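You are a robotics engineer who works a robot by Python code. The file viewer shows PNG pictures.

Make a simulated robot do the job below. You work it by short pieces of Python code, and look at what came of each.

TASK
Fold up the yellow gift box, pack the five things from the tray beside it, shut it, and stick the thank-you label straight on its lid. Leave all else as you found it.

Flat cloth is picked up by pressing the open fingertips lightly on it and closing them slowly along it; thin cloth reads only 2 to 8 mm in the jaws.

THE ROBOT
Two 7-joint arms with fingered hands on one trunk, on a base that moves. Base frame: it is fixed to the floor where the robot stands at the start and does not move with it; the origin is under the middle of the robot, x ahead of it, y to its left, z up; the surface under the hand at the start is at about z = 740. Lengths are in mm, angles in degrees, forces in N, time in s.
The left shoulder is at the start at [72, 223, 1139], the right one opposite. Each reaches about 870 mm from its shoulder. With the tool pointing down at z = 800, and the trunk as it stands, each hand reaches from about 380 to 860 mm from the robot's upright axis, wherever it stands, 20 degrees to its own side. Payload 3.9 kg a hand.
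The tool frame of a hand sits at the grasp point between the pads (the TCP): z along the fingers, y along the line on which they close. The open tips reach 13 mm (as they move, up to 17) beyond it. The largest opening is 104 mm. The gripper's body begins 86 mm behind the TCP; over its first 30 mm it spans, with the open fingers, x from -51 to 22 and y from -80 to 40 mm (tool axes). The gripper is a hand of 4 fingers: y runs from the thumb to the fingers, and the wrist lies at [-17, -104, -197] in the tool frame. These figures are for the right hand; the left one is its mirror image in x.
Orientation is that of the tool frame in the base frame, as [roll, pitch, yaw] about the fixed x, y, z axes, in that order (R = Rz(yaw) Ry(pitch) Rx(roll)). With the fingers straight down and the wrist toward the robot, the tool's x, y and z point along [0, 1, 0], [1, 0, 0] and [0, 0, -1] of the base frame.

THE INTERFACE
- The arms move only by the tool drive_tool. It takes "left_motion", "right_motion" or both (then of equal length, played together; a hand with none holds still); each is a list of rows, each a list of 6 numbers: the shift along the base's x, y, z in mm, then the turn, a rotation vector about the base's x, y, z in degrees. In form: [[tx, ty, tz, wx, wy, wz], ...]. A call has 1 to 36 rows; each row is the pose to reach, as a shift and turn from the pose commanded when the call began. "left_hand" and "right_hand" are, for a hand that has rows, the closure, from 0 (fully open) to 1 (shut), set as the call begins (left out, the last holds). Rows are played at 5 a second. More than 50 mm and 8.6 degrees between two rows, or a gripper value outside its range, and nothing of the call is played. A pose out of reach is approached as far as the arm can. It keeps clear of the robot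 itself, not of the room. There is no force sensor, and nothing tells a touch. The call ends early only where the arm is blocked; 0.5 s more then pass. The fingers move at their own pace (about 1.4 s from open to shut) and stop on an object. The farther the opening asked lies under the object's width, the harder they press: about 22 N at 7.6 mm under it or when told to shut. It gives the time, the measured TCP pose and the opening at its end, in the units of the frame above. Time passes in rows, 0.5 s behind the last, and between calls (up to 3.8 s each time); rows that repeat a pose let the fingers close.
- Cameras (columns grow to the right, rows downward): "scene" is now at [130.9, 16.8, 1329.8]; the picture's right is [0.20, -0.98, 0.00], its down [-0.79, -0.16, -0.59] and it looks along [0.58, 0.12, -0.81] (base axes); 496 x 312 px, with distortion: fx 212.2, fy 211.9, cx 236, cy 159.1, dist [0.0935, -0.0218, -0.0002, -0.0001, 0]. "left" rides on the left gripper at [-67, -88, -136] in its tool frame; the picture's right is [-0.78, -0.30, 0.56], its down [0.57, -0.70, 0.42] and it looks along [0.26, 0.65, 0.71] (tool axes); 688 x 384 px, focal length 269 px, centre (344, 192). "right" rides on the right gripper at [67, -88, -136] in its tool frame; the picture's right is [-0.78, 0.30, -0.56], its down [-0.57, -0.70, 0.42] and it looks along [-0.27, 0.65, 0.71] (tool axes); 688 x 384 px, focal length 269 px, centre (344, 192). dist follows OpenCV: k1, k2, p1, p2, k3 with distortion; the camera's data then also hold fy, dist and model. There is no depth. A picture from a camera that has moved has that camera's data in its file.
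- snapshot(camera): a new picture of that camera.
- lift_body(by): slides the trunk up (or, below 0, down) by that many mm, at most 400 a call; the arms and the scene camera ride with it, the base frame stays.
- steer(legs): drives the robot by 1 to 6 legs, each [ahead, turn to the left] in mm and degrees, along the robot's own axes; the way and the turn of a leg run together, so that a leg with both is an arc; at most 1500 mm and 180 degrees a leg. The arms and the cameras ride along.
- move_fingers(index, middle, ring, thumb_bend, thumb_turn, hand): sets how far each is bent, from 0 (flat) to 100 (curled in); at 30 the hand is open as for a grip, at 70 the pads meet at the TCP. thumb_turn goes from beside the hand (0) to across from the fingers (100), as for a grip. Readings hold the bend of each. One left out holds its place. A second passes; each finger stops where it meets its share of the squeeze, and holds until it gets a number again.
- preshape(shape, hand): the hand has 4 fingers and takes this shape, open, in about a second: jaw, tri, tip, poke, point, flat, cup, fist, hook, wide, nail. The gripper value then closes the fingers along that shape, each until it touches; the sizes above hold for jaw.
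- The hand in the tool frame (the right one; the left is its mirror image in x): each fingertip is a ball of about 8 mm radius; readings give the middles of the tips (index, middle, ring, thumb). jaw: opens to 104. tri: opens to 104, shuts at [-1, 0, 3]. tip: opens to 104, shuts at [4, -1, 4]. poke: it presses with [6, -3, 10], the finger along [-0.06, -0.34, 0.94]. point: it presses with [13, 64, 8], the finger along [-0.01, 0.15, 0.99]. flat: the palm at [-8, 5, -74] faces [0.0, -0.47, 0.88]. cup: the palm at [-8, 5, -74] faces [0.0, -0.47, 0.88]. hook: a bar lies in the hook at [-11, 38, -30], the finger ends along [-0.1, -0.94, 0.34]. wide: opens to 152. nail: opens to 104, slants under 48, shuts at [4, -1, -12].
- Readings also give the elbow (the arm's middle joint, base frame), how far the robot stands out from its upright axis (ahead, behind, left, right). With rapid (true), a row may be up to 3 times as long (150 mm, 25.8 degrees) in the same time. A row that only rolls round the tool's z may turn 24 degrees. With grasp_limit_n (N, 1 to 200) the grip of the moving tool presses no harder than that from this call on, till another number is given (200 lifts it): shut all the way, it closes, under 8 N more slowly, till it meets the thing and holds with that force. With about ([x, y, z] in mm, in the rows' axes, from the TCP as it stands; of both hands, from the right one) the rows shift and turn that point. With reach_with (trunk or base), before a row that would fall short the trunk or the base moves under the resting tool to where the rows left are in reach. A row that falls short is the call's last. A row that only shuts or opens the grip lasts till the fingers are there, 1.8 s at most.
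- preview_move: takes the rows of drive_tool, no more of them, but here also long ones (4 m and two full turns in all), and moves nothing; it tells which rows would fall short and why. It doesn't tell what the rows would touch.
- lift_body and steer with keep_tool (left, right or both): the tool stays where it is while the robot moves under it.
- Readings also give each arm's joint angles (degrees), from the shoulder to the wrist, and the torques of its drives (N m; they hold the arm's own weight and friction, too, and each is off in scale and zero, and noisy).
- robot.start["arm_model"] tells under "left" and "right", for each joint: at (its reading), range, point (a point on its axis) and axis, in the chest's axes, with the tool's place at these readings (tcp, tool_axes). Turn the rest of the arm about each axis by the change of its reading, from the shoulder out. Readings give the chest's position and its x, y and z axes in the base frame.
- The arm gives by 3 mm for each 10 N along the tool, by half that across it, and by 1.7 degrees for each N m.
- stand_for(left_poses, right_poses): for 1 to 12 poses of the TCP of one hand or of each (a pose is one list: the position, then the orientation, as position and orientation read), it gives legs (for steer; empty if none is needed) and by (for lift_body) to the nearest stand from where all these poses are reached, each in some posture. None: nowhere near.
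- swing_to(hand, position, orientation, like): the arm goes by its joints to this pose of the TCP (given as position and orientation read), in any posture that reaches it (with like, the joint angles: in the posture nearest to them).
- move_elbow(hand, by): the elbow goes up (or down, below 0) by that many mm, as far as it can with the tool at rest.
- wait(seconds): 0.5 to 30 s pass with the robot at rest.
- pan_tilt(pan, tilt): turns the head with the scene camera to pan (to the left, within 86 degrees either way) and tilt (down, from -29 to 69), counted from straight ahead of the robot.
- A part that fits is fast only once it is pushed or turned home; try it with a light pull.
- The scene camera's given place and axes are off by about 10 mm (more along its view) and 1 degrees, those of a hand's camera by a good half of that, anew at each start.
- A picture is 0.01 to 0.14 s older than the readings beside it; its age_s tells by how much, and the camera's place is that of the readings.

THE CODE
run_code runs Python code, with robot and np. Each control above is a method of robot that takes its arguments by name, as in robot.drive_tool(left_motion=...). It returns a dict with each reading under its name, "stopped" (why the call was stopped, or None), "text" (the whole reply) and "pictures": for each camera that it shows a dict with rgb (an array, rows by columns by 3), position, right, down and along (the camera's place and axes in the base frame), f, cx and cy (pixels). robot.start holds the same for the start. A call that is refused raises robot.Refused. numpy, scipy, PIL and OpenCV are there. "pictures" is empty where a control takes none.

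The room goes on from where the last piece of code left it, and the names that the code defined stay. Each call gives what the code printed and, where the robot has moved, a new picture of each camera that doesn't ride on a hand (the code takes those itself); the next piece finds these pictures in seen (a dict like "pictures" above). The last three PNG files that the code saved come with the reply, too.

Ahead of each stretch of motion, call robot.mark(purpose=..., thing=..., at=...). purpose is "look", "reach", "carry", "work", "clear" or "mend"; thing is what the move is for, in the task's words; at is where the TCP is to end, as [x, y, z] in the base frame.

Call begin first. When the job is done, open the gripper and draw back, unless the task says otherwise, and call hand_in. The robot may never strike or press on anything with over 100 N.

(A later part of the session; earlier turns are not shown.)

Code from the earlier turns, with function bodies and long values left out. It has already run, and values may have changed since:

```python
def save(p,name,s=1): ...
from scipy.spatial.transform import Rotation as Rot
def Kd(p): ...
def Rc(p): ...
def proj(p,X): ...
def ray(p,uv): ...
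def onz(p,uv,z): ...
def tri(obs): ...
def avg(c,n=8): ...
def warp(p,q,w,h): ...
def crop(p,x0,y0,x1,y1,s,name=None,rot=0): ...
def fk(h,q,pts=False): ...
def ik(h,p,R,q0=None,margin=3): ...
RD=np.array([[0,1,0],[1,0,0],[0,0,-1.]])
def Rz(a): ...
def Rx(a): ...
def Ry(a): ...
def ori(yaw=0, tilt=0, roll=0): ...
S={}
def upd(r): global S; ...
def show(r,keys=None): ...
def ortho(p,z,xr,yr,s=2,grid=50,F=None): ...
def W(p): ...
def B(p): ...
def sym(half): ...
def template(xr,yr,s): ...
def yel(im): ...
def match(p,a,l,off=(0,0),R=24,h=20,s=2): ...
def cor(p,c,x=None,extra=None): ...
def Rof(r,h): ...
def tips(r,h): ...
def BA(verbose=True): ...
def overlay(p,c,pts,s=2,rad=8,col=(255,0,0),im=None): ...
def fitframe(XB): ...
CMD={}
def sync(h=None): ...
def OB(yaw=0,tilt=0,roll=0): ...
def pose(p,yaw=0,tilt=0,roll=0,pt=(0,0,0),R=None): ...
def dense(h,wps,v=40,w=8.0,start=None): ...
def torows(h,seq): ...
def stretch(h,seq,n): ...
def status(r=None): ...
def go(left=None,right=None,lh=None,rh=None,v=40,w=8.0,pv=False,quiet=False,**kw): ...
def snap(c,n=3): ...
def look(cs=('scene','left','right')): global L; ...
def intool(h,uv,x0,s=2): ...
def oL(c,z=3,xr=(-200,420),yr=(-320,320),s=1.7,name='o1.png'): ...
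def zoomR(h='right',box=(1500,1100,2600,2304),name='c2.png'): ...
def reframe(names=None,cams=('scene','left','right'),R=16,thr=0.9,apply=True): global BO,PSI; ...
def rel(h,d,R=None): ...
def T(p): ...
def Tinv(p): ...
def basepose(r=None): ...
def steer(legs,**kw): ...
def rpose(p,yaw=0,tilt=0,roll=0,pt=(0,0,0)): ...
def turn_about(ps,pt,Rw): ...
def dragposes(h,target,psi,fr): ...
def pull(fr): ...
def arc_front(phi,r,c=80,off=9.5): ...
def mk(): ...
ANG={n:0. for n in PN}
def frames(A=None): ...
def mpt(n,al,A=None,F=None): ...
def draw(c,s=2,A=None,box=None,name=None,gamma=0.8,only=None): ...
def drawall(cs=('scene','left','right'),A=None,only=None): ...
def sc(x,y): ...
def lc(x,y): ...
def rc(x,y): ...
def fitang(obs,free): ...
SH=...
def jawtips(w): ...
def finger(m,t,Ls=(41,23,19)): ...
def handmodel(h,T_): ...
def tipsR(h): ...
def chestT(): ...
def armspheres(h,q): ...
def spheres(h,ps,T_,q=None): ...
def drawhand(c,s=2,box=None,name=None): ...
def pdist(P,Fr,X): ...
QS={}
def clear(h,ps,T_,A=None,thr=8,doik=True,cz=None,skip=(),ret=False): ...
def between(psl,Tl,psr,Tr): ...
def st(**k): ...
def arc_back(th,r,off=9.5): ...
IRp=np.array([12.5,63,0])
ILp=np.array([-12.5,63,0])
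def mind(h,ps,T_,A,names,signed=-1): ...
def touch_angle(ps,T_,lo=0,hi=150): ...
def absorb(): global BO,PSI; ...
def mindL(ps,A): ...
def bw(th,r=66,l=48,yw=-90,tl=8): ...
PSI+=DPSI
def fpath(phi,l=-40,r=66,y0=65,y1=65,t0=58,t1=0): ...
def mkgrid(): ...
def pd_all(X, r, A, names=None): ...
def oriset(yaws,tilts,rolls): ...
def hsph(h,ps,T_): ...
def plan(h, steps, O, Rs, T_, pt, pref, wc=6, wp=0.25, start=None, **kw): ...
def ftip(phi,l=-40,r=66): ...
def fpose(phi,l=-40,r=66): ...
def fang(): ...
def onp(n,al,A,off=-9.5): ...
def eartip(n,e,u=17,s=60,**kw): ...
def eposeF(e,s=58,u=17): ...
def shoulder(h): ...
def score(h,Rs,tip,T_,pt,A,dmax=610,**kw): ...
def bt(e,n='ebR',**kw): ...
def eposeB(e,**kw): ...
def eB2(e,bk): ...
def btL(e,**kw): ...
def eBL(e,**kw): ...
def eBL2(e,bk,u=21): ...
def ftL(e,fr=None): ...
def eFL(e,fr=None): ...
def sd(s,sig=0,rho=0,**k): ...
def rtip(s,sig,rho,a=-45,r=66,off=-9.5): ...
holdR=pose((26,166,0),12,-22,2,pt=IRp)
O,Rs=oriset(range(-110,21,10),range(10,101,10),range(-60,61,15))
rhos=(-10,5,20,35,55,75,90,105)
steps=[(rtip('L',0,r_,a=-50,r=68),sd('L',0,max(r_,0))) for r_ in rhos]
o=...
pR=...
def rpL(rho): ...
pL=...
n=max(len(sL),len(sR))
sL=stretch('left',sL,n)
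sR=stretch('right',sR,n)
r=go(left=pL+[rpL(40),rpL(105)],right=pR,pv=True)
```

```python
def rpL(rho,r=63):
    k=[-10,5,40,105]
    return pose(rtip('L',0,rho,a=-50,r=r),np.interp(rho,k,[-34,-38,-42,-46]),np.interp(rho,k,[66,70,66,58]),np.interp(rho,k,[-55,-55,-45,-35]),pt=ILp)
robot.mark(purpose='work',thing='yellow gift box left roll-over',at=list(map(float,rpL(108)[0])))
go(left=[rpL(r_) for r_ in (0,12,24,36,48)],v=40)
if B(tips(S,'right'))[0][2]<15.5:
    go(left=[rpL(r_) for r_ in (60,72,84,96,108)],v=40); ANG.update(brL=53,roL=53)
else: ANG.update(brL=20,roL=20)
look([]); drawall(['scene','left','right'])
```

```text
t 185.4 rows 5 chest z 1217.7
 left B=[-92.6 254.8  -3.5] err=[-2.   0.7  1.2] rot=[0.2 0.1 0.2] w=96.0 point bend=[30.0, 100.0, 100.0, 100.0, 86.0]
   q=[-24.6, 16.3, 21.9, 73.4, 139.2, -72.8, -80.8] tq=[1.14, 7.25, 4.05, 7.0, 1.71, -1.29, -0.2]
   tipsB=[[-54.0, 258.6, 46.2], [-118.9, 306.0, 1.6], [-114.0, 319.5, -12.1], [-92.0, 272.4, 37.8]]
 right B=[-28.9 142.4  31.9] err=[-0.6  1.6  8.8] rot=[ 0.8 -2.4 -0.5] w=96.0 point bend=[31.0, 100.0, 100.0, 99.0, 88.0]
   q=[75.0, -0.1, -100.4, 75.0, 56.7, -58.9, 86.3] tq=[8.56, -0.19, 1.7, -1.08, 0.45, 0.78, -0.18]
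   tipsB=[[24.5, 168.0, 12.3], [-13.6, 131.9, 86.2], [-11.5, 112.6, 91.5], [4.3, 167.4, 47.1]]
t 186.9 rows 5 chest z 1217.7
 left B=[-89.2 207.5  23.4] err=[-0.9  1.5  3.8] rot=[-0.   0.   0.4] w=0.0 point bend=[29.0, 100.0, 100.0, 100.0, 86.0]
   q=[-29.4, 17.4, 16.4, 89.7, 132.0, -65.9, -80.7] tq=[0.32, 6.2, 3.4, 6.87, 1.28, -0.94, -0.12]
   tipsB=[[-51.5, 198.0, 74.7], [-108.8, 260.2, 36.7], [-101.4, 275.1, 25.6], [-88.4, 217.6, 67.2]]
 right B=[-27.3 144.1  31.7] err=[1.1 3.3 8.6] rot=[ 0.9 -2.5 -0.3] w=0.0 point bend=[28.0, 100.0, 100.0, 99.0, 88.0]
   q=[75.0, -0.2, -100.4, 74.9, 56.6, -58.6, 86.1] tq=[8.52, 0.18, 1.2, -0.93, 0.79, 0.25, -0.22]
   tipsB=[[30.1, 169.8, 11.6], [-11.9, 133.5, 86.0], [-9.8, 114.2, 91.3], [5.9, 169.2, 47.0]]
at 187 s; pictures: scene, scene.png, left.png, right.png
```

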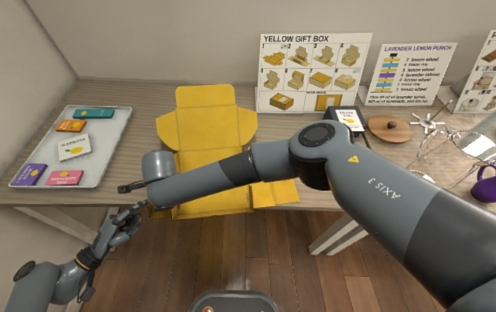

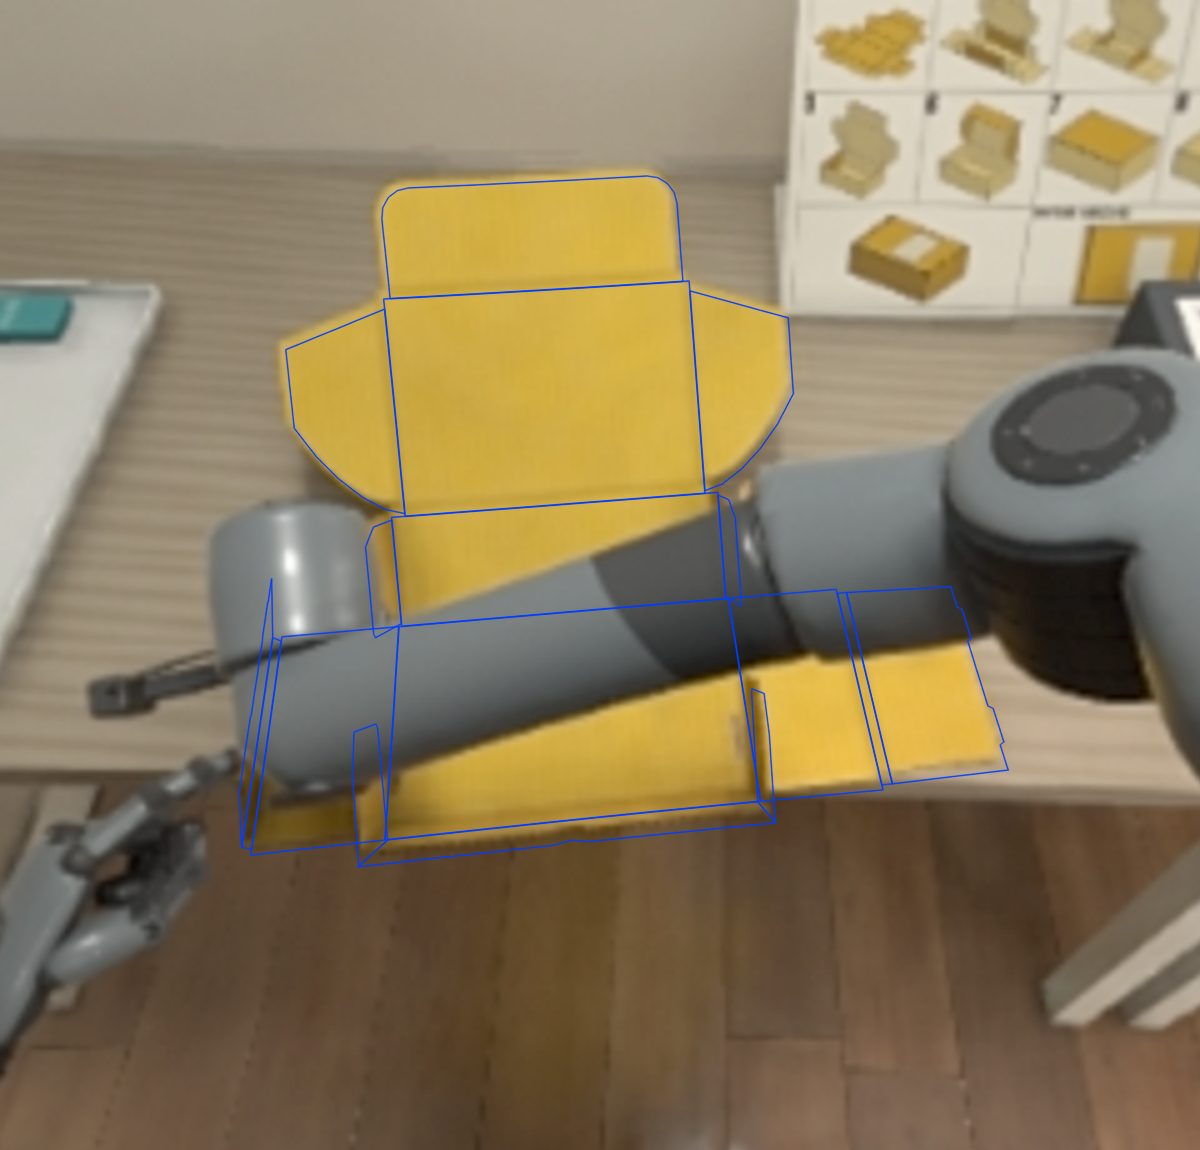

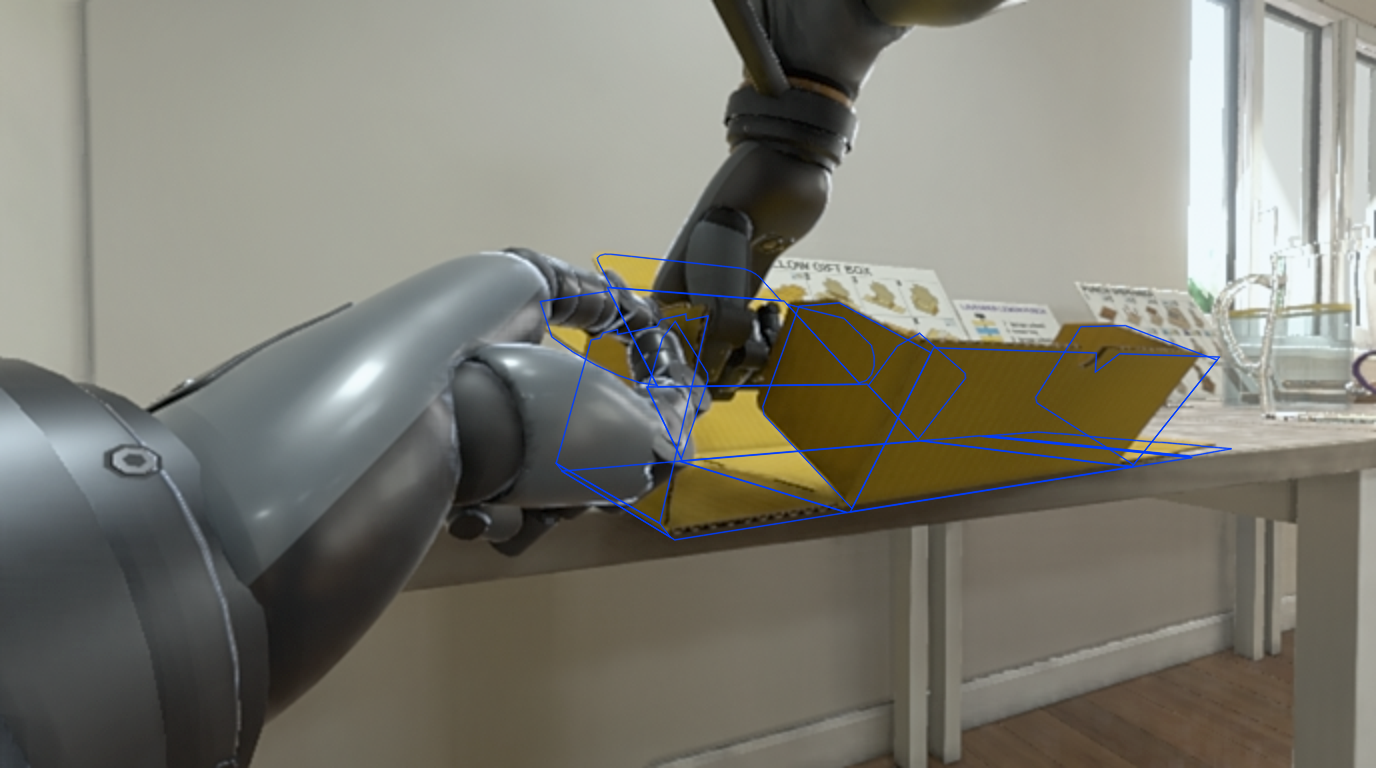

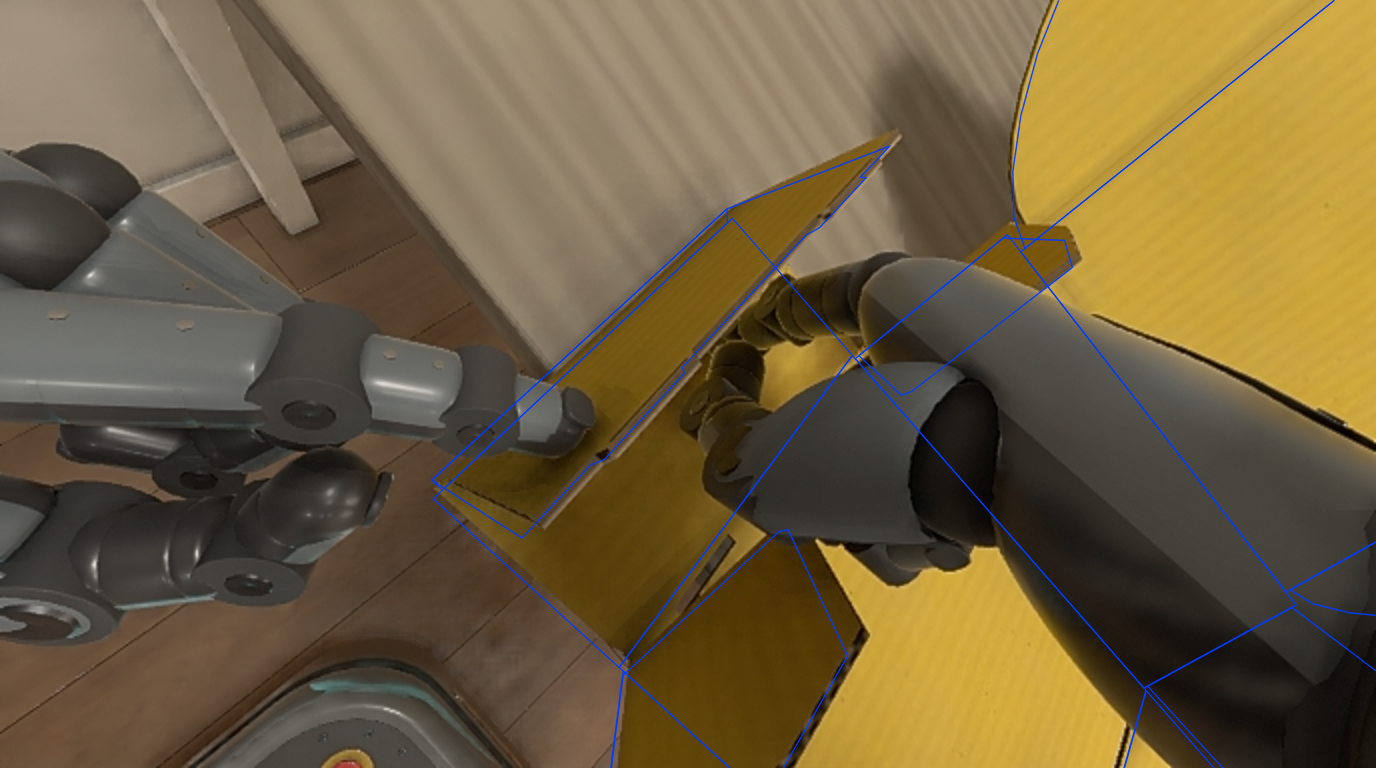

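```python
obs=[(sc(1001,762),'roR',(-73,-286)),(sc(281,346),'dustL',(281,179)),(sc(783,315),'dustR',(281,-179)),(rc(729,538),'floor',(-25,114)),(rc(898,132),'roL',(73,286)),(rc(545,525),'roL',(-73,286)),(rc(866,633),'efL',(-141,191)),(lc(852,507),'floor',(-79,119)),(lc(1208,352),'front',(-158,-118))]
fitang(obs,['front','roL','da','dl','dpsi']); absorb()
O,Rs=oriset(range(-110,21,10),range(10,101,10),range(-60,61,15))
def stip(s,sig,rho=53,a=-55,r=66,off=-9.5): sl=1 if s=='L' else -1; return onp('side'+s,(a,sl*(120+r)),sd(s,sig,rho),off)
sigs=(-10,5,20,35,55,75,92)
steps=[(stip('L',g),sd('L',max(g,0),53)) for g in sigs]
o=plan('left',steps,O,Rs,SH['point'],ILp,(-42,62,-40),pan=['sideL'],cap=10,dmax=590,wp=.4)
for l_ in(-290,-200,0,190,290): print(l_,'edge a',(286-T(W((0,l_,0)))[0]).round(0))
```

```text
{'front': 60.1, 'roL': 52.2, 'da': 5.1, 'dl': -1.5, 'dpsi': 0.3} res px [ 1.3 -0.4  1.  -0.2  0.7 -0.7  3.7  1.7 -0.9  3.3 -1.8 -0.7 -0.4  0.4
 -4.   1.  -2.   1.8]
box T [339.4 405.5 739. ] 7.4
[-55. 185. -19.] [-40.  70. -60.] 10.0 best 10.0
[-55. 188.  -2.] [-60.  80. -60.] 3.2 best 7.6
[-55. 187.  15.] [-60.  80. -60.] 7.6 best 8.3
[-55. 181.  32.] [-60.  80. -60.] 10.0 best 10.0
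[-55. 167.  51.] [-60.  80. -60.] 10.0 best 10.0
[-55. 147.  63.] [-60.  80. -60.] 10.0 best 10.0
[-55. 128.  68.] [-60.  80. -60.] 2.8 best 2.8
-290 edge a -91.0
-200 edge a -79.0
0 edge a -53.0
190 edge a -29.0
290 edge a -16.0
at 187 s; pictures: none, as the robot has not moved
```

```python
def spL(sig,r=66):
    k=[-10,5,50,95]
    return pose(stip('L',sig,r=r),np.interp(sig,k,[-38,-42,-50,-55]),np.interp(sig,k,[72,76,72,62]),np.interp(sig,k,[-58,-58,-52,-42]),pt=ILp)
ANG.update(brL=26.5,roL=26.5)
def both(pl,pr,v=40,w=8.4,dl=0,dr=0):
    sl=[CMD['left']]*dl+dense('left',pl,v,w); sr=[CMD['right']]*dr+dense('right',pr,v,w); n=max(len(sl),len(sr))
    return sl+[sl[-1]]*(n-len(sl)),sr+[sr[-1]]*(n-len(sr))
pL=[rpL(85),rpL(62),rpL(38),pose((-92,250,12),-38,68,-52,pt=ILp),pose((-92,200,-20),-38,72,-58,pt=ILp),(*spL(-10),20)]
holdR=pose((-5,-18,0),55,-18,pt=IRp)
pR=[pose((22,165,35),12,-22,2,pt=IRp),pose((16,140,78),20,-22,0,pt=IRp),pose((6,60,72),40,-20,0,pt=IRp),pose((-5,-18,24),55,-18,pt=IRp),(*holdR,12)]
sl,sr=both(pL,pR,dr=3); QS.clear()
for a_,b_ in zip(sl,sr): print(B(a_[0]+a_[1]@ILp).round(0),clear('left',a_,SH['point']),'|',B(b_[0]+b_[1]@IRp).round(0),clear('right',b_,SH['point']))
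for g in(5,20,40,60,80,92): print(g,clear('left',spL(g),SH['point'],sd('L',g,53)),between(spL(g),SH['point'],holdR,SH['point']),clear('right',holdR,SH['point'],sd('L',g,53),thr=20,doik=False,skip=('floor',)))
r=go(left=pL+[spL(50),spL(92)],right=pR,pv=True)
```

```text
[-50. 223.  69.] ik0 el85 w-68 roL+indexM:4 roL+indexP:5 | [ 22. 167.   0.] ik0 el72 w-59 efL-middleM:6 efL-middleT:6 ebL+palm:8 sideL-indexT:-8 sideL+indexM:5 TABLE indexT:-8
[-50. 247.  57.] ik0 el78 w-71 roL+indexT:-8 roL-indexM:-3 | [ 22. 167.   0.] ik0 el72 w-59 efL-middleM:6 efL-middleT:6 ebL+palm:8 sideL-indexT:-8 sideL+indexM:5 TABLE indexT:-8
[-50. 265.  35.] ik0 el69 w-74  | [ 22. 167.   0.] ik0 el72 w-59 efL-middleM:6 efL-middleT:6 ebL+palm:8 sideL-indexT:-8 sideL+indexM:5 TABLE indexT:-8
[-71. 258.  24.] ik0 el70 w-74  | [ 22. 165.  35.] ik0 el78 w-62 
[-92. 250.  12.] ik0 el69 w-74  | [ 19. 153.  57.] ik0 el84 w-63 
[-92. 225.  -4.] ik0 el66 w-74  | [ 16. 140.  78.] ik0 el89 w-65 
[-92. 200. -20.] ik0 el62 w-74  | [ 13. 114.  76.] ik0 el95 w-61 
[-74. 192. -20.] ik0 el62 w-72  | [10. 87. 74.] ik0 el100 w-57 
[-55. 185. -19.] ik0 el62 w-71 sideL-indexM:7 sideL-indexT:7 brL-indexM:7 brL-indexT:7 | [ 6. 60. 72.] ik0 el104 w-53 
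[-55. 185. -19.] ik0 el62 w-71 sideL-indexM:7 sideL-indexT:7 brL-indexM:7 brL-indexT:7 | [ 3. 34. 56.] ik0 el105 w-49 
[-55. 185. -19.] ik0 el62 w-71 sideL-indexM:7 sideL-indexT:7 brL-indexM:7 brL-indexT:7 | [-1.  8. 40.] ik0 el106 w-44 
[-55. 185. -19.] ik0 el62 w-71 sideL-indexM:7 sideL-indexT:7 brL-indexM:7 brL-indexT:7 | [ -5. -18.  24.] ik0 el106 w-39 
[-55. 185. -19.] ik0 el62 w-71 sideL-indexM:7 sideL-indexT:7 brL-indexM:7 brL-indexT:7 | [ -5. -18.  12.] ik0 el104 w-39 floor+indexT:1 TABLE indexT:4
[-55. 185. -19.] ik0 el62 w-71 sideL-indexM:7 sideL-indexT:7 brL-indexM:7 brL-indexT:7 | [ -5. -18.   0.] ik0 el103 w-38 floor-indexT:-8 floor+indexM:6 TABLE indexT:-8
5 ik0 el65 w-71 sideL-indexM:-2 sideL-indexT:-2 brL-indexM:-2 brL-indexT:-2 roL-indexM:1 roL-indexT:2 hands indexT/indexM:192 TABLE indexT:-8
20 ik0 el70 w-70 sideL-indexT:-0 sideL-indexM:2 brL-indexM:2 brL-indexT:2 roL-indexM:6 roL-indexT:6 hands indexT/indexP:189 TABLE indexT:-8
40 ik0 el76 w-69 sideL-indexT:-0 sideL-indexM:7 brL-indexT:5 brL-indexM:7 hands indexT/indexP:179 TABLE indexT:-8
60 ik0 el82 w-68 sideL-indexT:0 hands indexT/indexP:164 TABLE indexT:-8
80 ik0 el87 w-67 sideL-indexT:0 hands indexT/indexP:146 TABLE indexT:-8
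92 ik0 el89 w-66 efL-indexT:-2 sideL-indexT:0 hands indexT/indexP:134 TABLE indexT:-8
14 rows: every row is in reach
left fingertips at the last pose, as now bent (base frame): [[346.0, 478.0, 809.0], [295.0, 542.0, 766.0], [303.0, 554.0, 753.0], [311.0, 501.0, 801.0]]
right fingertips at the last pose, as now bent (base frame): [[393.0, 332.0, 739.0], [382.0, 277.0, 814.0], [396.0, 264.0, 819.0], [374.0, 315.0, 774.0]]
at 187 s; pictures: scene
```

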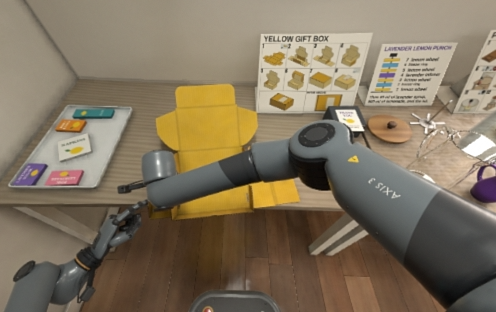

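```python
pL=[rpL(85),rpL(62),rpL(38),pose((-93,245,12),-38,68,-52,pt=ILp),pose((-92,192,-20),-38,72,-58,pt=ILp),(*spL(-11,56),20)]
sl,sr=both(pL,pR,dr=3)
robot.mark(purpose='reach',thing='yellow gift box left side wall',at=list(map(float,spL(-11,56)[0])))
go(left=sl,right=sr,v=50,w=8.55)
look([]); drawall(['scene','left','right'])
```

```text
t 190.2 rows 14 chest z 1217.8
 left B=[-97.9 151.8 -58.8] err=[0.1 0.  2.1] rot=[-0.3 -0.  -0.3] w=0.0 point bend=[29.0, 100.0, 100.0, 100.0, 86.0]
   q=[-21.2, 1.1, 19.9, 62.9, 141.1, -69.8, -86.1] tq=[0.7, 4.24, 1.62, 5.43, 1.15, -0.98, -0.16]
   tipsB=[[-55.4, 174.8, -16.2], [-132.2, 198.1, -62.7], [-130.7, 208.4, -79.8], [-97.1, 179.1, -23.1]]
 right B=[-30.3 -71.1  29.1] err=[-1.1  3.2  9.6] rot=[ 2.1 -1.1  0.3] w=96.2 point bend=[32.0, 100.0, 100.0, 99.0, 88.0]
   q=[73.7, 39.2, -106.8, 104.7, 54.8, -36.8, 35.7] tq=[9.07, 1.38, 0.76, -0.99, 0.11, -0.88, -0.17]
   tipsB=[[-7.0, -16.5, 11.8], [-15.5, -70.0, 84.6], [-1.1, -82.8, 90.4], [-24.5, -30.6, 46.1]]
at 190 s; pictures: scene, scene.png, left.png, right.png
```

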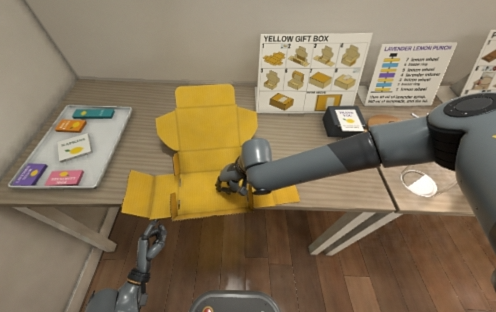

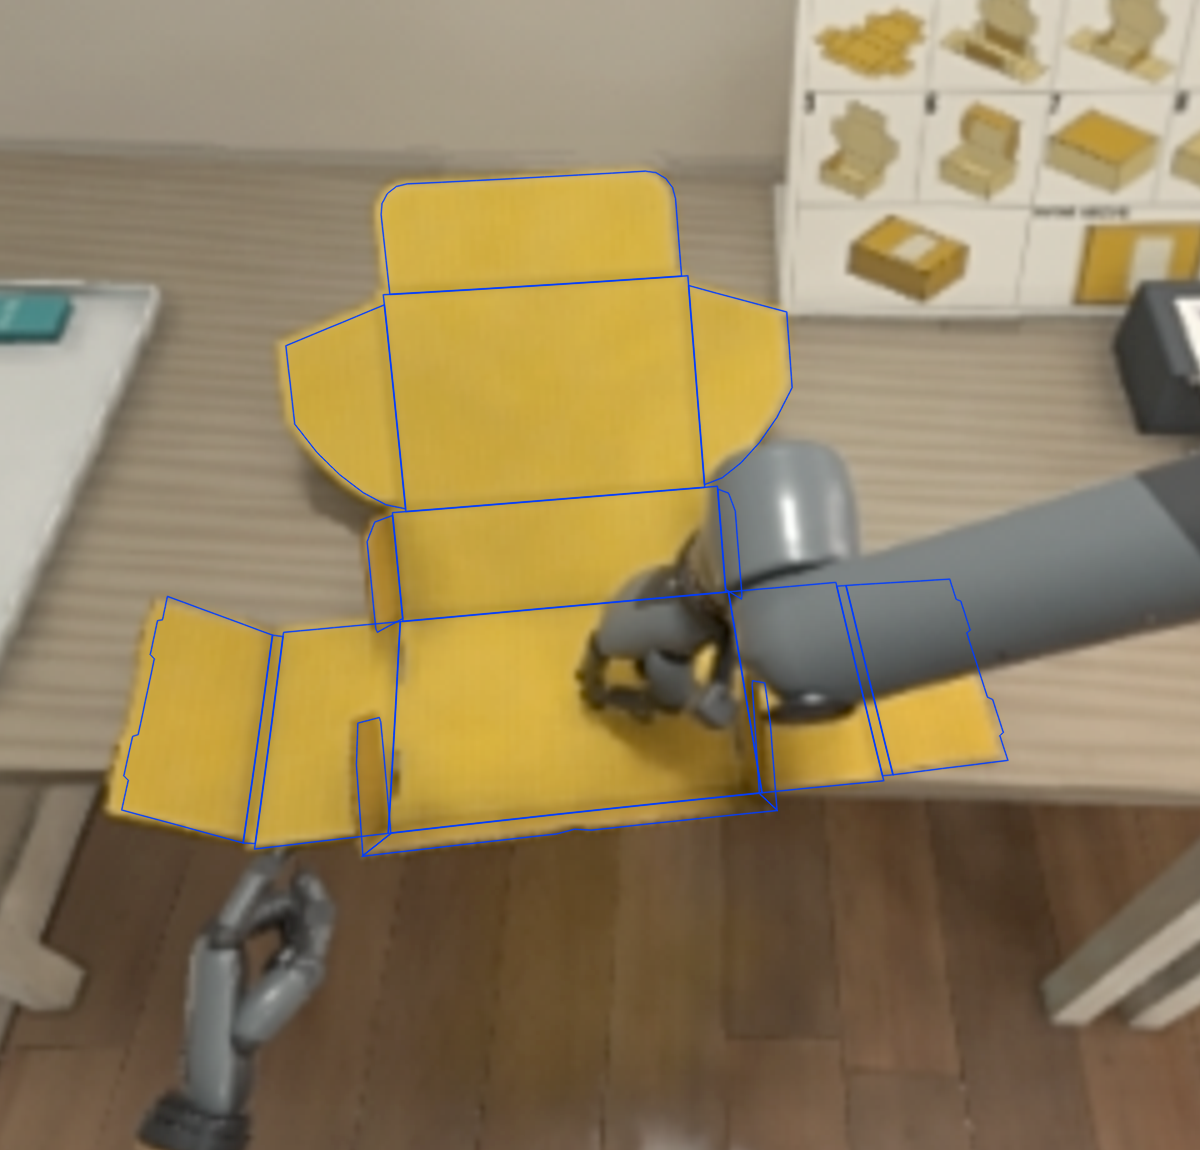

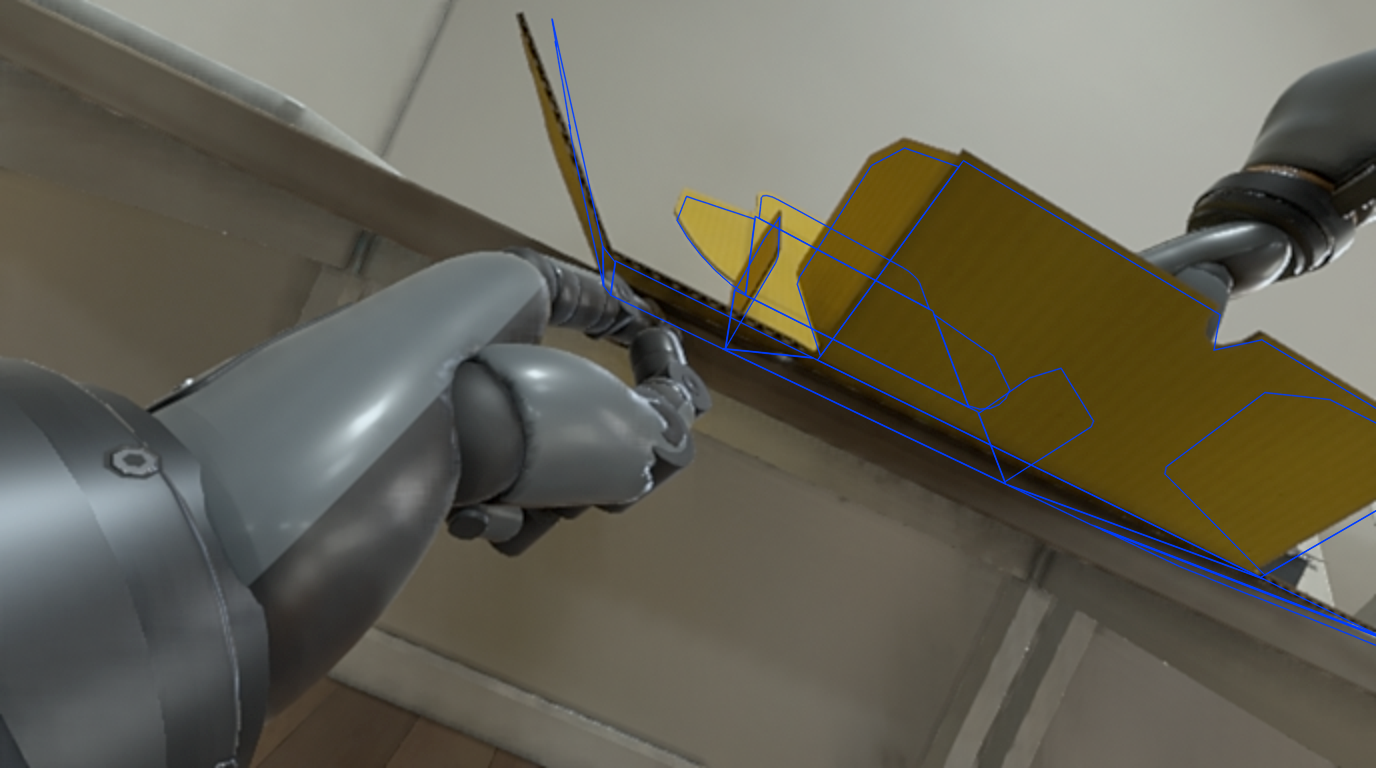

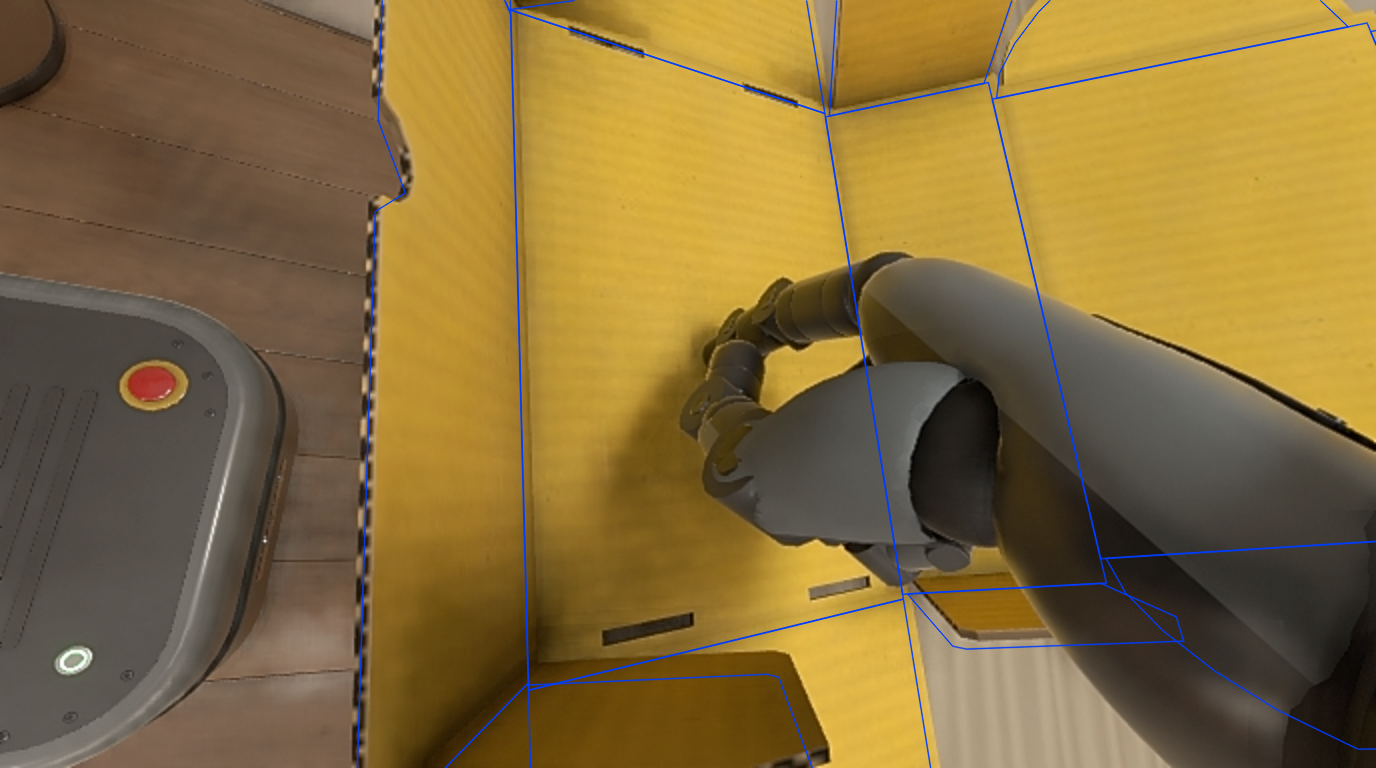

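```python
ANG.update(brL=23,roL=23)
obs=[(sc(1001,762),'roR',(-73,-286)),(sc(278,345),'dustL',(281,179)),(sc(786,311),'dustR',(281,-179)),(sc(106,812),'roL',(-73,286)),(rc(603,637),'floor',(-57,-114)),(rc(868,582),'floor',(57,-114)),(rc(570,30),'floor',(-57,114)),(rc(797,104),'floor',(57,114)),(lc(520,15),'roL',(-73,286)),(lc(963,152),'front',(-158,118)),(lc(817,351),'floor',(-79,119))]
fitang(obs,['front','roL','back','da','dl','dpsi']); absorb()
robot.mark(purpose='work',thing='yellow gift box left side wall',at=list(map(float,spL(92,62)[0])))
go(left=[spL(g,r_) for g,r_ in ((0,56),(10,57),(20,58),(32,60),(44,62))],v=40)
if B(tips(S,'right'))[0][2]<15.5:
    go(left=[spL(g,62) for g in (56,68,80,92)],v=40); ANG.update(sideL=90)
else: ANG.update(sideL=40)
look([]); drawall(['scene','left','right'])
```

```text
{'front': 58.3, 'roL': 24.6, 'back': 40.3, 'da': 0.6, 'dl': 3.7, 'dpsi': 0.5} res px [ 0.1 -1.2 -0.7  0.2 -1.4 -0.4  0.4  1.2  0.2  1.5 -1.6 -0.4 -2.   1.9
 -3.1  0.5  0.1  0.3 -1.6  2.6 -4.2  2.2]
box T [339.6 409.2 739. ] 8.0
t 191.8 rows 5 chest z 1218.4
 left B=[-98.3 161.1  -8.4] err=[-0.   0.8 -0.2] rot=[ 0.   0.2 -0.2] w=95.9 point bend=[30.0, 100.0, 100.0, 100.0, 86.0]
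   q=[-26.3, 7.8, 15.2, 77.1, 139.5, -68.6, -79.1] tq=[1.55, 4.23, 2.41, 7.58, 1.73, -1.34, -0.18]
   tipsB=[[-55.5, 173.3, 38.1], [-123.5, 213.0, -10.9], [-119.0, 223.9, -27.0], [-95.1, 185.6, 29.1]]
 right B=[-30.2 -76.   28.1] err=[0.3 1.6 8.6] rot=[ 2.3 -1.1  0.2] w=96.2 point bend=[31.0, 100.0, 100.0, 99.0, 88.0]
   q=[73.5, 39.6, -106.8, 104.9, 54.5, -36.6, 35.7] tq=[9.23, 0.74, 1.33, -0.88, -0.1, -0.26, -0.2]
   tipsB=[[-6.9, -21.0, 11.0], [-15.4, -75.3, 83.6], [-1.2, -88.3, 89.4], [-23.9, -35.7, 45.3]]
t 193.1 rows 4 chest z 1218.4
 left B=[-96.4 134.8  15.8] err=[-0.8 -0.5  1.1] rot=[0.  0.2 0.3] w=0.1 point bend=[28.0, 100.0, 100.0, 100.0, 86.0]
   q=[-27.1, 14.3, 9.9, 88.3, 131.2, -65.8, -77.3] tq=[0.7, 5.35, 2.25, 7.09, 1.23, -0.94, -0.15]
   tipsB=[[-54.6, 128.6, 67.1], [-109.9, 190.5, 22.8], [-101.8, 203.0, 9.5], [-91.5, 150.4, 57.6]]
 right B=[-31.1 -76.2  28.6] err=[-0.7  1.5  9.1] rot=[ 2.3 -1.1  0.2] w=0.0 point bend=[30.0, 100.0, 100.0, 99.0, 88.0]
   q=[73.5, 39.7, -106.8, 105.0, 54.5, -36.6, 35.6] tq=[9.78, -0.77, 2.25, -1.19, -0.15, 0.05, -0.1]
   tipsB=[[-7.8, -19.5, 13.2], [-16.4, -75.5, 84.1], [-2.2, -88.4, 89.9], [-24.9, -35.8, 45.8]]
at 193 s; pictures: scene, scene.png, left.png, right.png
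```

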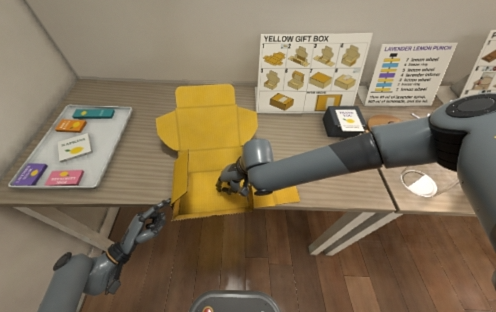

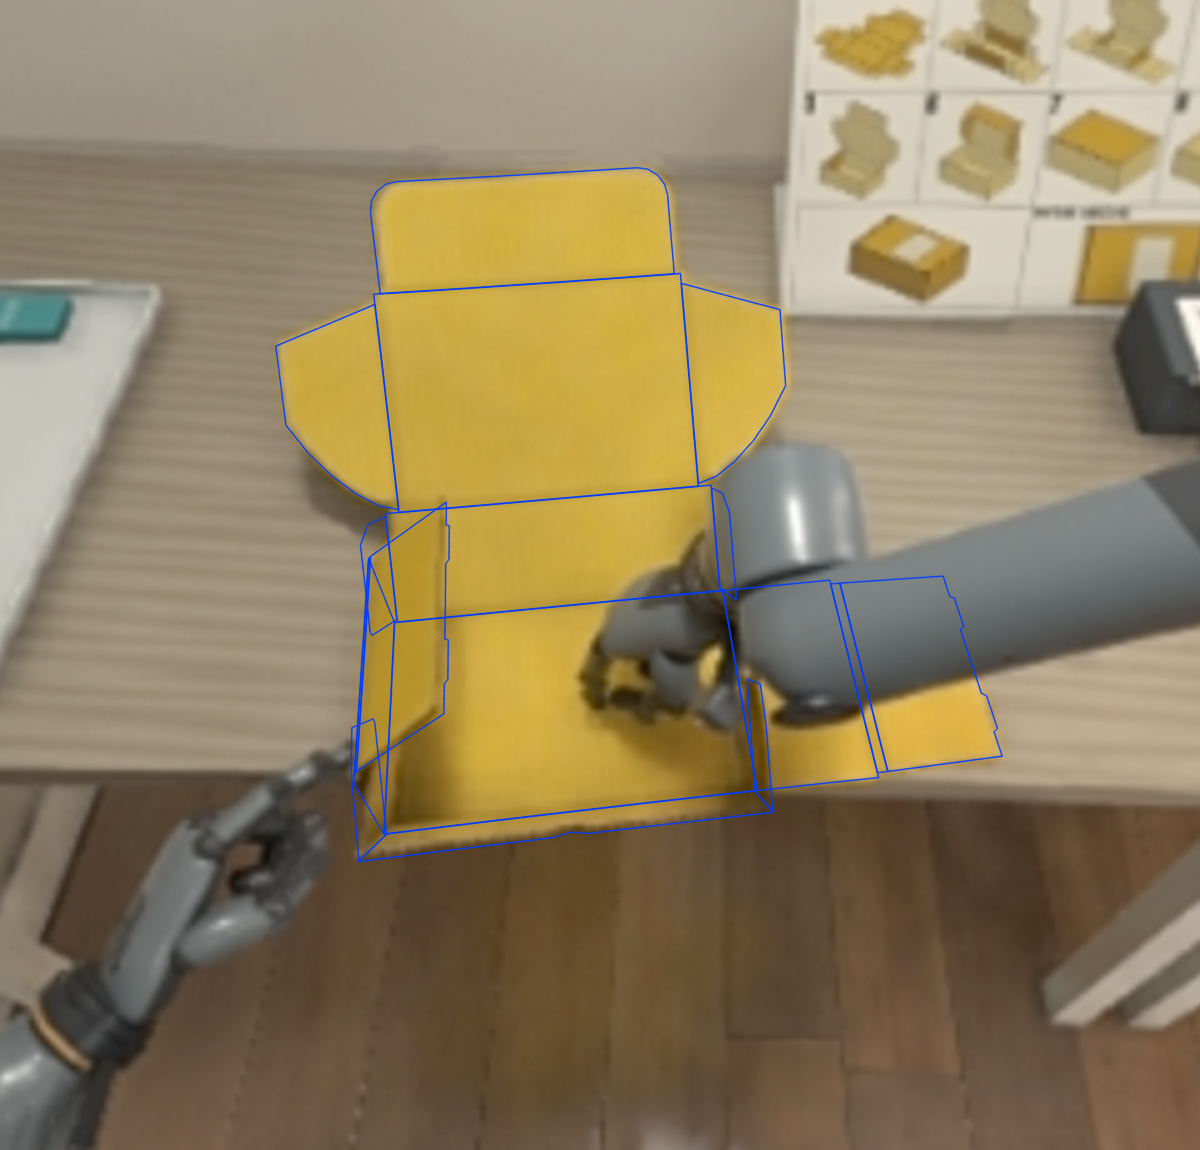

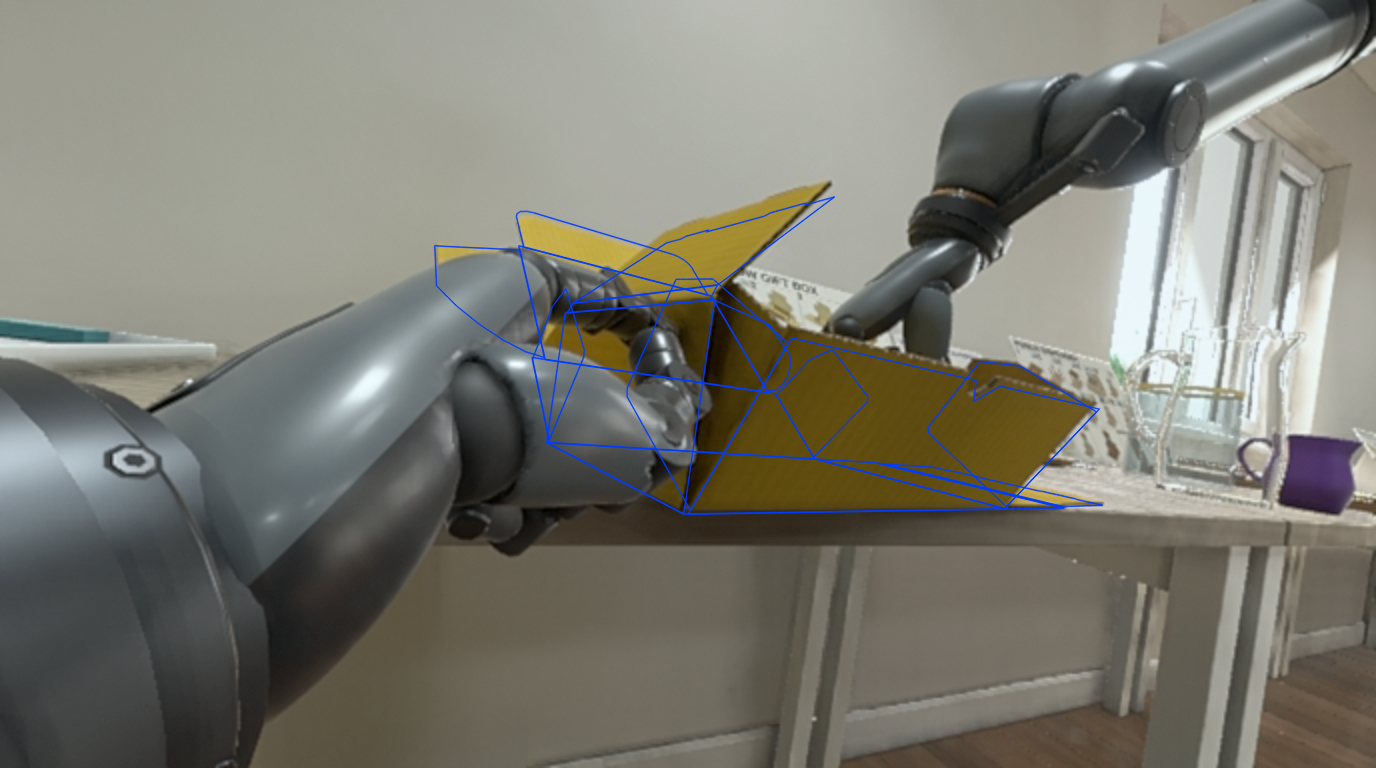

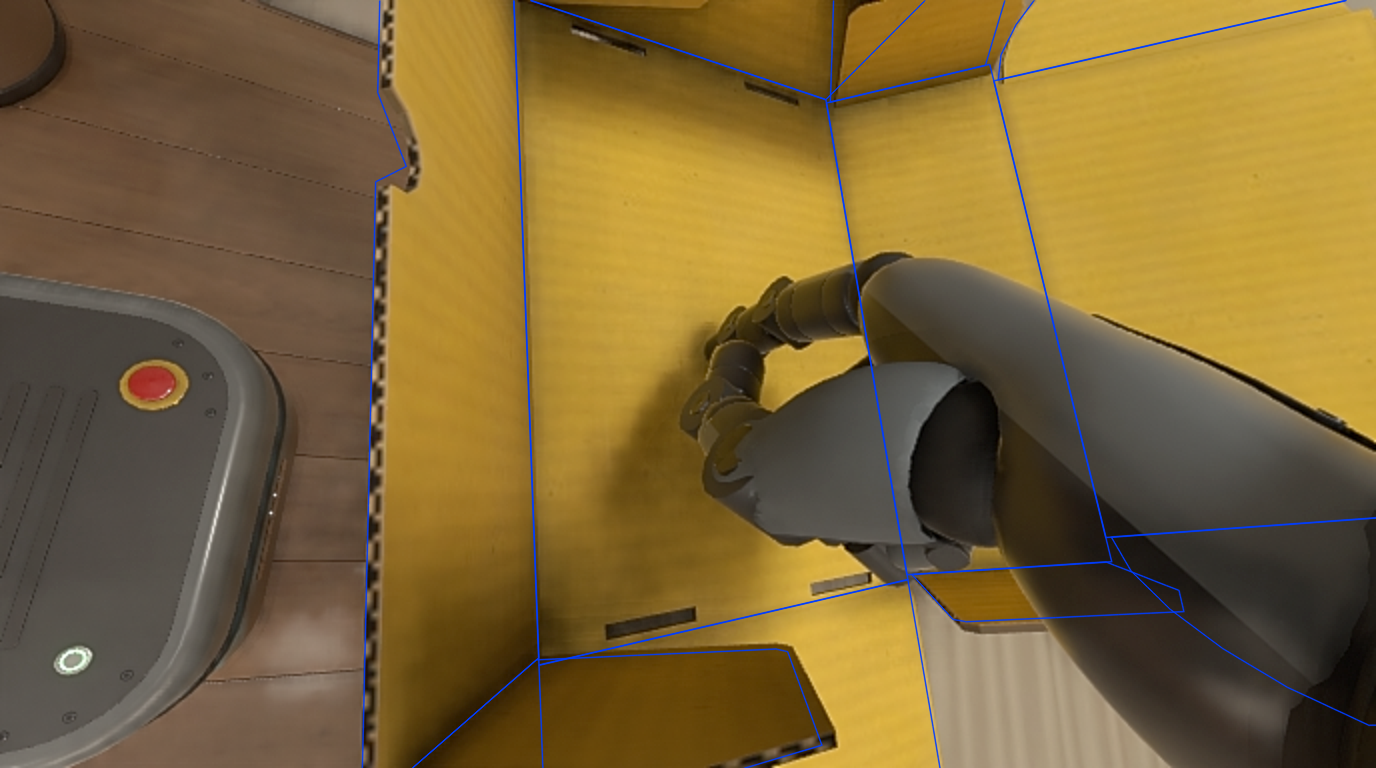

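```python
ANG.update(sideL=45,brL=23,roL=23,front=60,back=40)
def RH(pitch,slant=15,yaw=0): return Rz(yaw)@Ry(pitch)@Rx(90-slant)@RD   # right hand pointing left
TH=[[13,67,-2],[-11,-6,-56],[-30,-9.5,-61.5],[0,-66,-2]]; IH=np.array(TH[0],float); TT=np.array(TH[3],float)
def bk(th,l=-100,u=62,off=9.5): a,z=arc_back(th,u,off); return (a,l,z)
def hpose(th,pitch,l=-100,yaw=0,slant=15): return pose(bk(th,l),R=Rz(PSI)@RH(pitch,slant,yaw),pt=IH)
QS.clear()
for th,pt_,fr in((33,40,60),(50,35,66),(65,30,75),(78,26,83),(87,24,89),(87,14,89)):
    p=hpose(th,pt_); print(th,B(p[0]+p[1]@IH).round(0),'thumb',B(p[0]+p[1]@TT).round(0),clear('right',p,TH,st(back=max(th,40),front=fr),thr=10))
O,Rs=oriset(range(-100,21,10),range(0,91,10),range(-60,61,15))
steps=[(ftip(f,-70,62),st(front=max(f,60),back=87)) for f in (52,65,78,89)]
o=plan('left',steps,O,Rs,SH['point'],ILp,(-50,50,-30),pan=['front'],cap=12,dmax=590,wp=.3,other=hsph('right',hpose(87,14),TH))
```

```text
33 [ 137. -100.   27.] thumb [  27. -103.  103.] ik0 el78 w-33 back-indexT:7 back-indexM:8 ebR-middleP:6 ebR-middleM:6
50 [ 127. -100.   43.] thumb [  11. -103.  109.] ik0 el85 w-28 back-indexT:-0 back-indexM:1 lid-indexT:9 lid-indexM:9 ebR+indexM:1 ebR+indexT:1 dustR-indexM:9
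65 [ 114. -100.   54.] thumb [  -7. -103.  109.] ik0 el91 w-24 back-indexT:-0 back-indexM:1 lid-indexT:9 lid-indexM:10 ebR+indexM:1 ebR+indexT:1 dustR-indexM:9
78 [ 102. -100.   60.] thumb [ -23. -103.  107.] ik0 el95 w-20 back-indexT:-0 back-indexM:2 lid-indexT:9 ebR+indexM:2 ebR+indexT:2 dustR-indexM:10
87 [  92. -100.   63.] thumb [ -34. -103.  106.] ik0 el97 w-18 back-indexT:-0 back-indexM:3 lid-indexT:10 ebR+indexM:3 ebR+indexT:3
87 [  92. -100.   63.] thumb [ -40. -103.   83.] ik0 el94 w-21 back-indexT:-0 back-indexM:2 lid-indexT:9 efR-thumbP:-1 efR-thumbT:-1 ebR+indexM:2 ebR+indexT:2 dustR-indexM:10
[-125.  -70.   45.] [-30.  80.  30.] 12.0 best 12.0
[-114.  -70.   54.] [-30.  80.  30.] 11.6 best 12.0
[-102.  -70.   60.] [-30.  70.  30.] 12.0 best 12.0
[-90. -70.  63.] [-30.  70.  30.] 12.0 best 12.0
at 193 s; pictures: none, as the robot has not moved
```

```python
def fpL(f,l=-72,r=62): return pose(ftip(f,l,r),-35,np.interp(f,[50,89],[72,62]),20,pt=ILp)
def slerp(R0,R1,f): return Rot.from_rotvec(Rot.from_matrix(R1@R0.T).as_rotvec()*f).as_matrix()@R0
R0=CMD['right'][1]; R1=hpose(33,40)[1]
print(np.degrees(Rot.from_matrix(R1@R0.T).magnitude()))
pR=[pose((-4,-22,40),R=R0,pt=IRp),pose((5,-70,108),R=slerp(R0,R1,.25),pt=IRp),pose((45,-145,112),R=slerp(R0,R1,.55),pt=IRp),pose((120,-160,50),R=R1,pt=IRp)]
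pL=[spL(70,62),spL(50,62),spL(32,62),pose((-115,165,35),-42,72,-35,pt=ILp),pose((-146,70,42),-38,72,-8,pt=ILp),fpL(50)]
sl,sr=both(pL,pR,dr=3); QS.clear()
for a_,b_ in zip(sl,sr): print(B(a_[0]+a_[1]@ILp).round(0),clear('left',a_,SH['point']),'|',B(b_[0]+b_[1]@IRp).round(0),clear('right',b_,SH['point']),between(a_,SH['point'],b_,SH['point']))
print(clear('right',pR[-1],TH,thr=20))
r=go(left=pL+[fpL(89)],right=pR+[hpose(33,40),hpose(87,14)],pv=True)
```

```text
112.25922084551203
[-55. 140.  61.] ik0 el85 w-67 sideL+indexM:1 sideL+indexP:1 brL-indexP:-5 brL+indexM:-5 roL+indexM:-8 roL+indexP:-8 | [ -6. -22.   0.] ik0 el103 w-38 floor-indexT:-8 floor+indexM:6 TABLE indexT:-8 hands indexT/indexP:147
[-55. 151.  57.] ik0 el83 w-68 sideL+indexM:-5 sideL+indexT:-0 brL+indexM:-9 brL-indexP:-3 roL+indexM:-8 roL-indexP:-3 | [ -6. -22.   0.] ik0 el103 w-38 floor-indexT:-8 floor+indexM:6 TABLE indexT:-8 hands indexT/indexP:157
[-55. 168.  43.] ik0 el78 w-69 sideL-indexT:-5 sideL-indexM:3 brL-indexM:3 brL-indexT:3 | [ -6. -22.   0.] ik0 el103 w-38 floor-indexT:-8 floor+indexM:6 TABLE indexT:-8 hands indexT/indexP:173
[-55. 179.  27.] ik0 el73 w-70  | [ -5. -22.  20.] ik0 el105 w-39  hands indexT/indexM:186
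[-75. 175.  30.] ik0 el74 w-72  | [ -4. -22.  40.] ik0 el108 w-41  hands indexT/indexM:190
[-95. 170.  33.] ik0 el75 w-75  | [ -2. -33.  57.] ik0 el110 w-39  hands indexT/indexT:209
[-115.  165.   35.] ik0 el75 w-78  | [  1. -45.  75.] ik0 el112 w-38  hands indexT/indexT:227
[-123.  142.   38.] ik0 el77 w-79  | [  3. -57.  92.] ik0 el113 w-37  hands indexT/indexT:225
[-130.  118.   40.] ik0 el79 w-80  | [  5. -70. 108.] ik0 el115 w-37  hands indexT/indexT:225
[-138.   94.   41.] ik0 el80 w-81  | [ 14. -84. 109.] ik0 el113 w-36  hands indexT/indexT:228
[-146.   70.   42.] ik0 el81 w-81  | [ 22. -99. 111.] ik0 el111 w-36  hands indexT/indexT:232
[-142.   34.   43.] ik0 el83 w-80  | [  30. -114.  111.] ik0 el109 w-36  hands indexT/indexT:221
[-137.   -1.   44.] ik0 el85 w-78  | [  38. -130.  112.] ik0 el106 w-36  hands indexT/indexT:211
[-132.  -37.   44.] ik0 el86 w-77  | [  45. -145.  112.] ik0 el104 w-37  hands indexT/indexT:202
[-127.  -72.   43.] ik0 el86 w-75  | [  57. -147.  104.] ik0 el100 w-36  hands indexT/indexT:192
[-127.  -72.   43.] ik0 el86 w-75  | [  69. -150.   96.] ik0 el96 w-36  hands indexT/thumbP:198
[-127.  -72.   43.] ik0 el86 w-75  | [  80. -152.   87.] ik0 el93 w-35  hands indexT/thumbB:203
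[-127.  -72.   43.] ik0 el86 w-75  | [  91. -154.   78.] ik0 el89 w-35  hands indexT/thumbB:206
[-127.  -72.   43.] ik0 el86 w-75  | [ 101. -156.   69.] ik0 el86 w-34  hands indexT/ringM:210
[-127.  -72.   43.] ik0 el86 w-75  | [ 111. -158.   60.] ik0 el83 w-33  hands indexT/ringM:210
[-127.  -72.   43.] ik0 el86 w-75  | [ 120. -160.   50.] ik0 el80 w-32  hands indexT/ringM:210
ik0 el80 w-32 
24 rows: every row is in reach
left fingertips at the last pose, as now bent (base frame): [[307.0, 281.0, 806.0], [261.0, 358.0, 778.0], [267.0, 376.0, 784.0], [276.0, 304.0, 786.0]]
right fingertips at the last pose, as now bent (base frame): [[484.0, 252.0, 803.0], [414.0, 193.0, 811.0], [407.0, 184.0, 795.0], [456.0, 229.0, 822.0]]
at 193 s; pictures: scene
```

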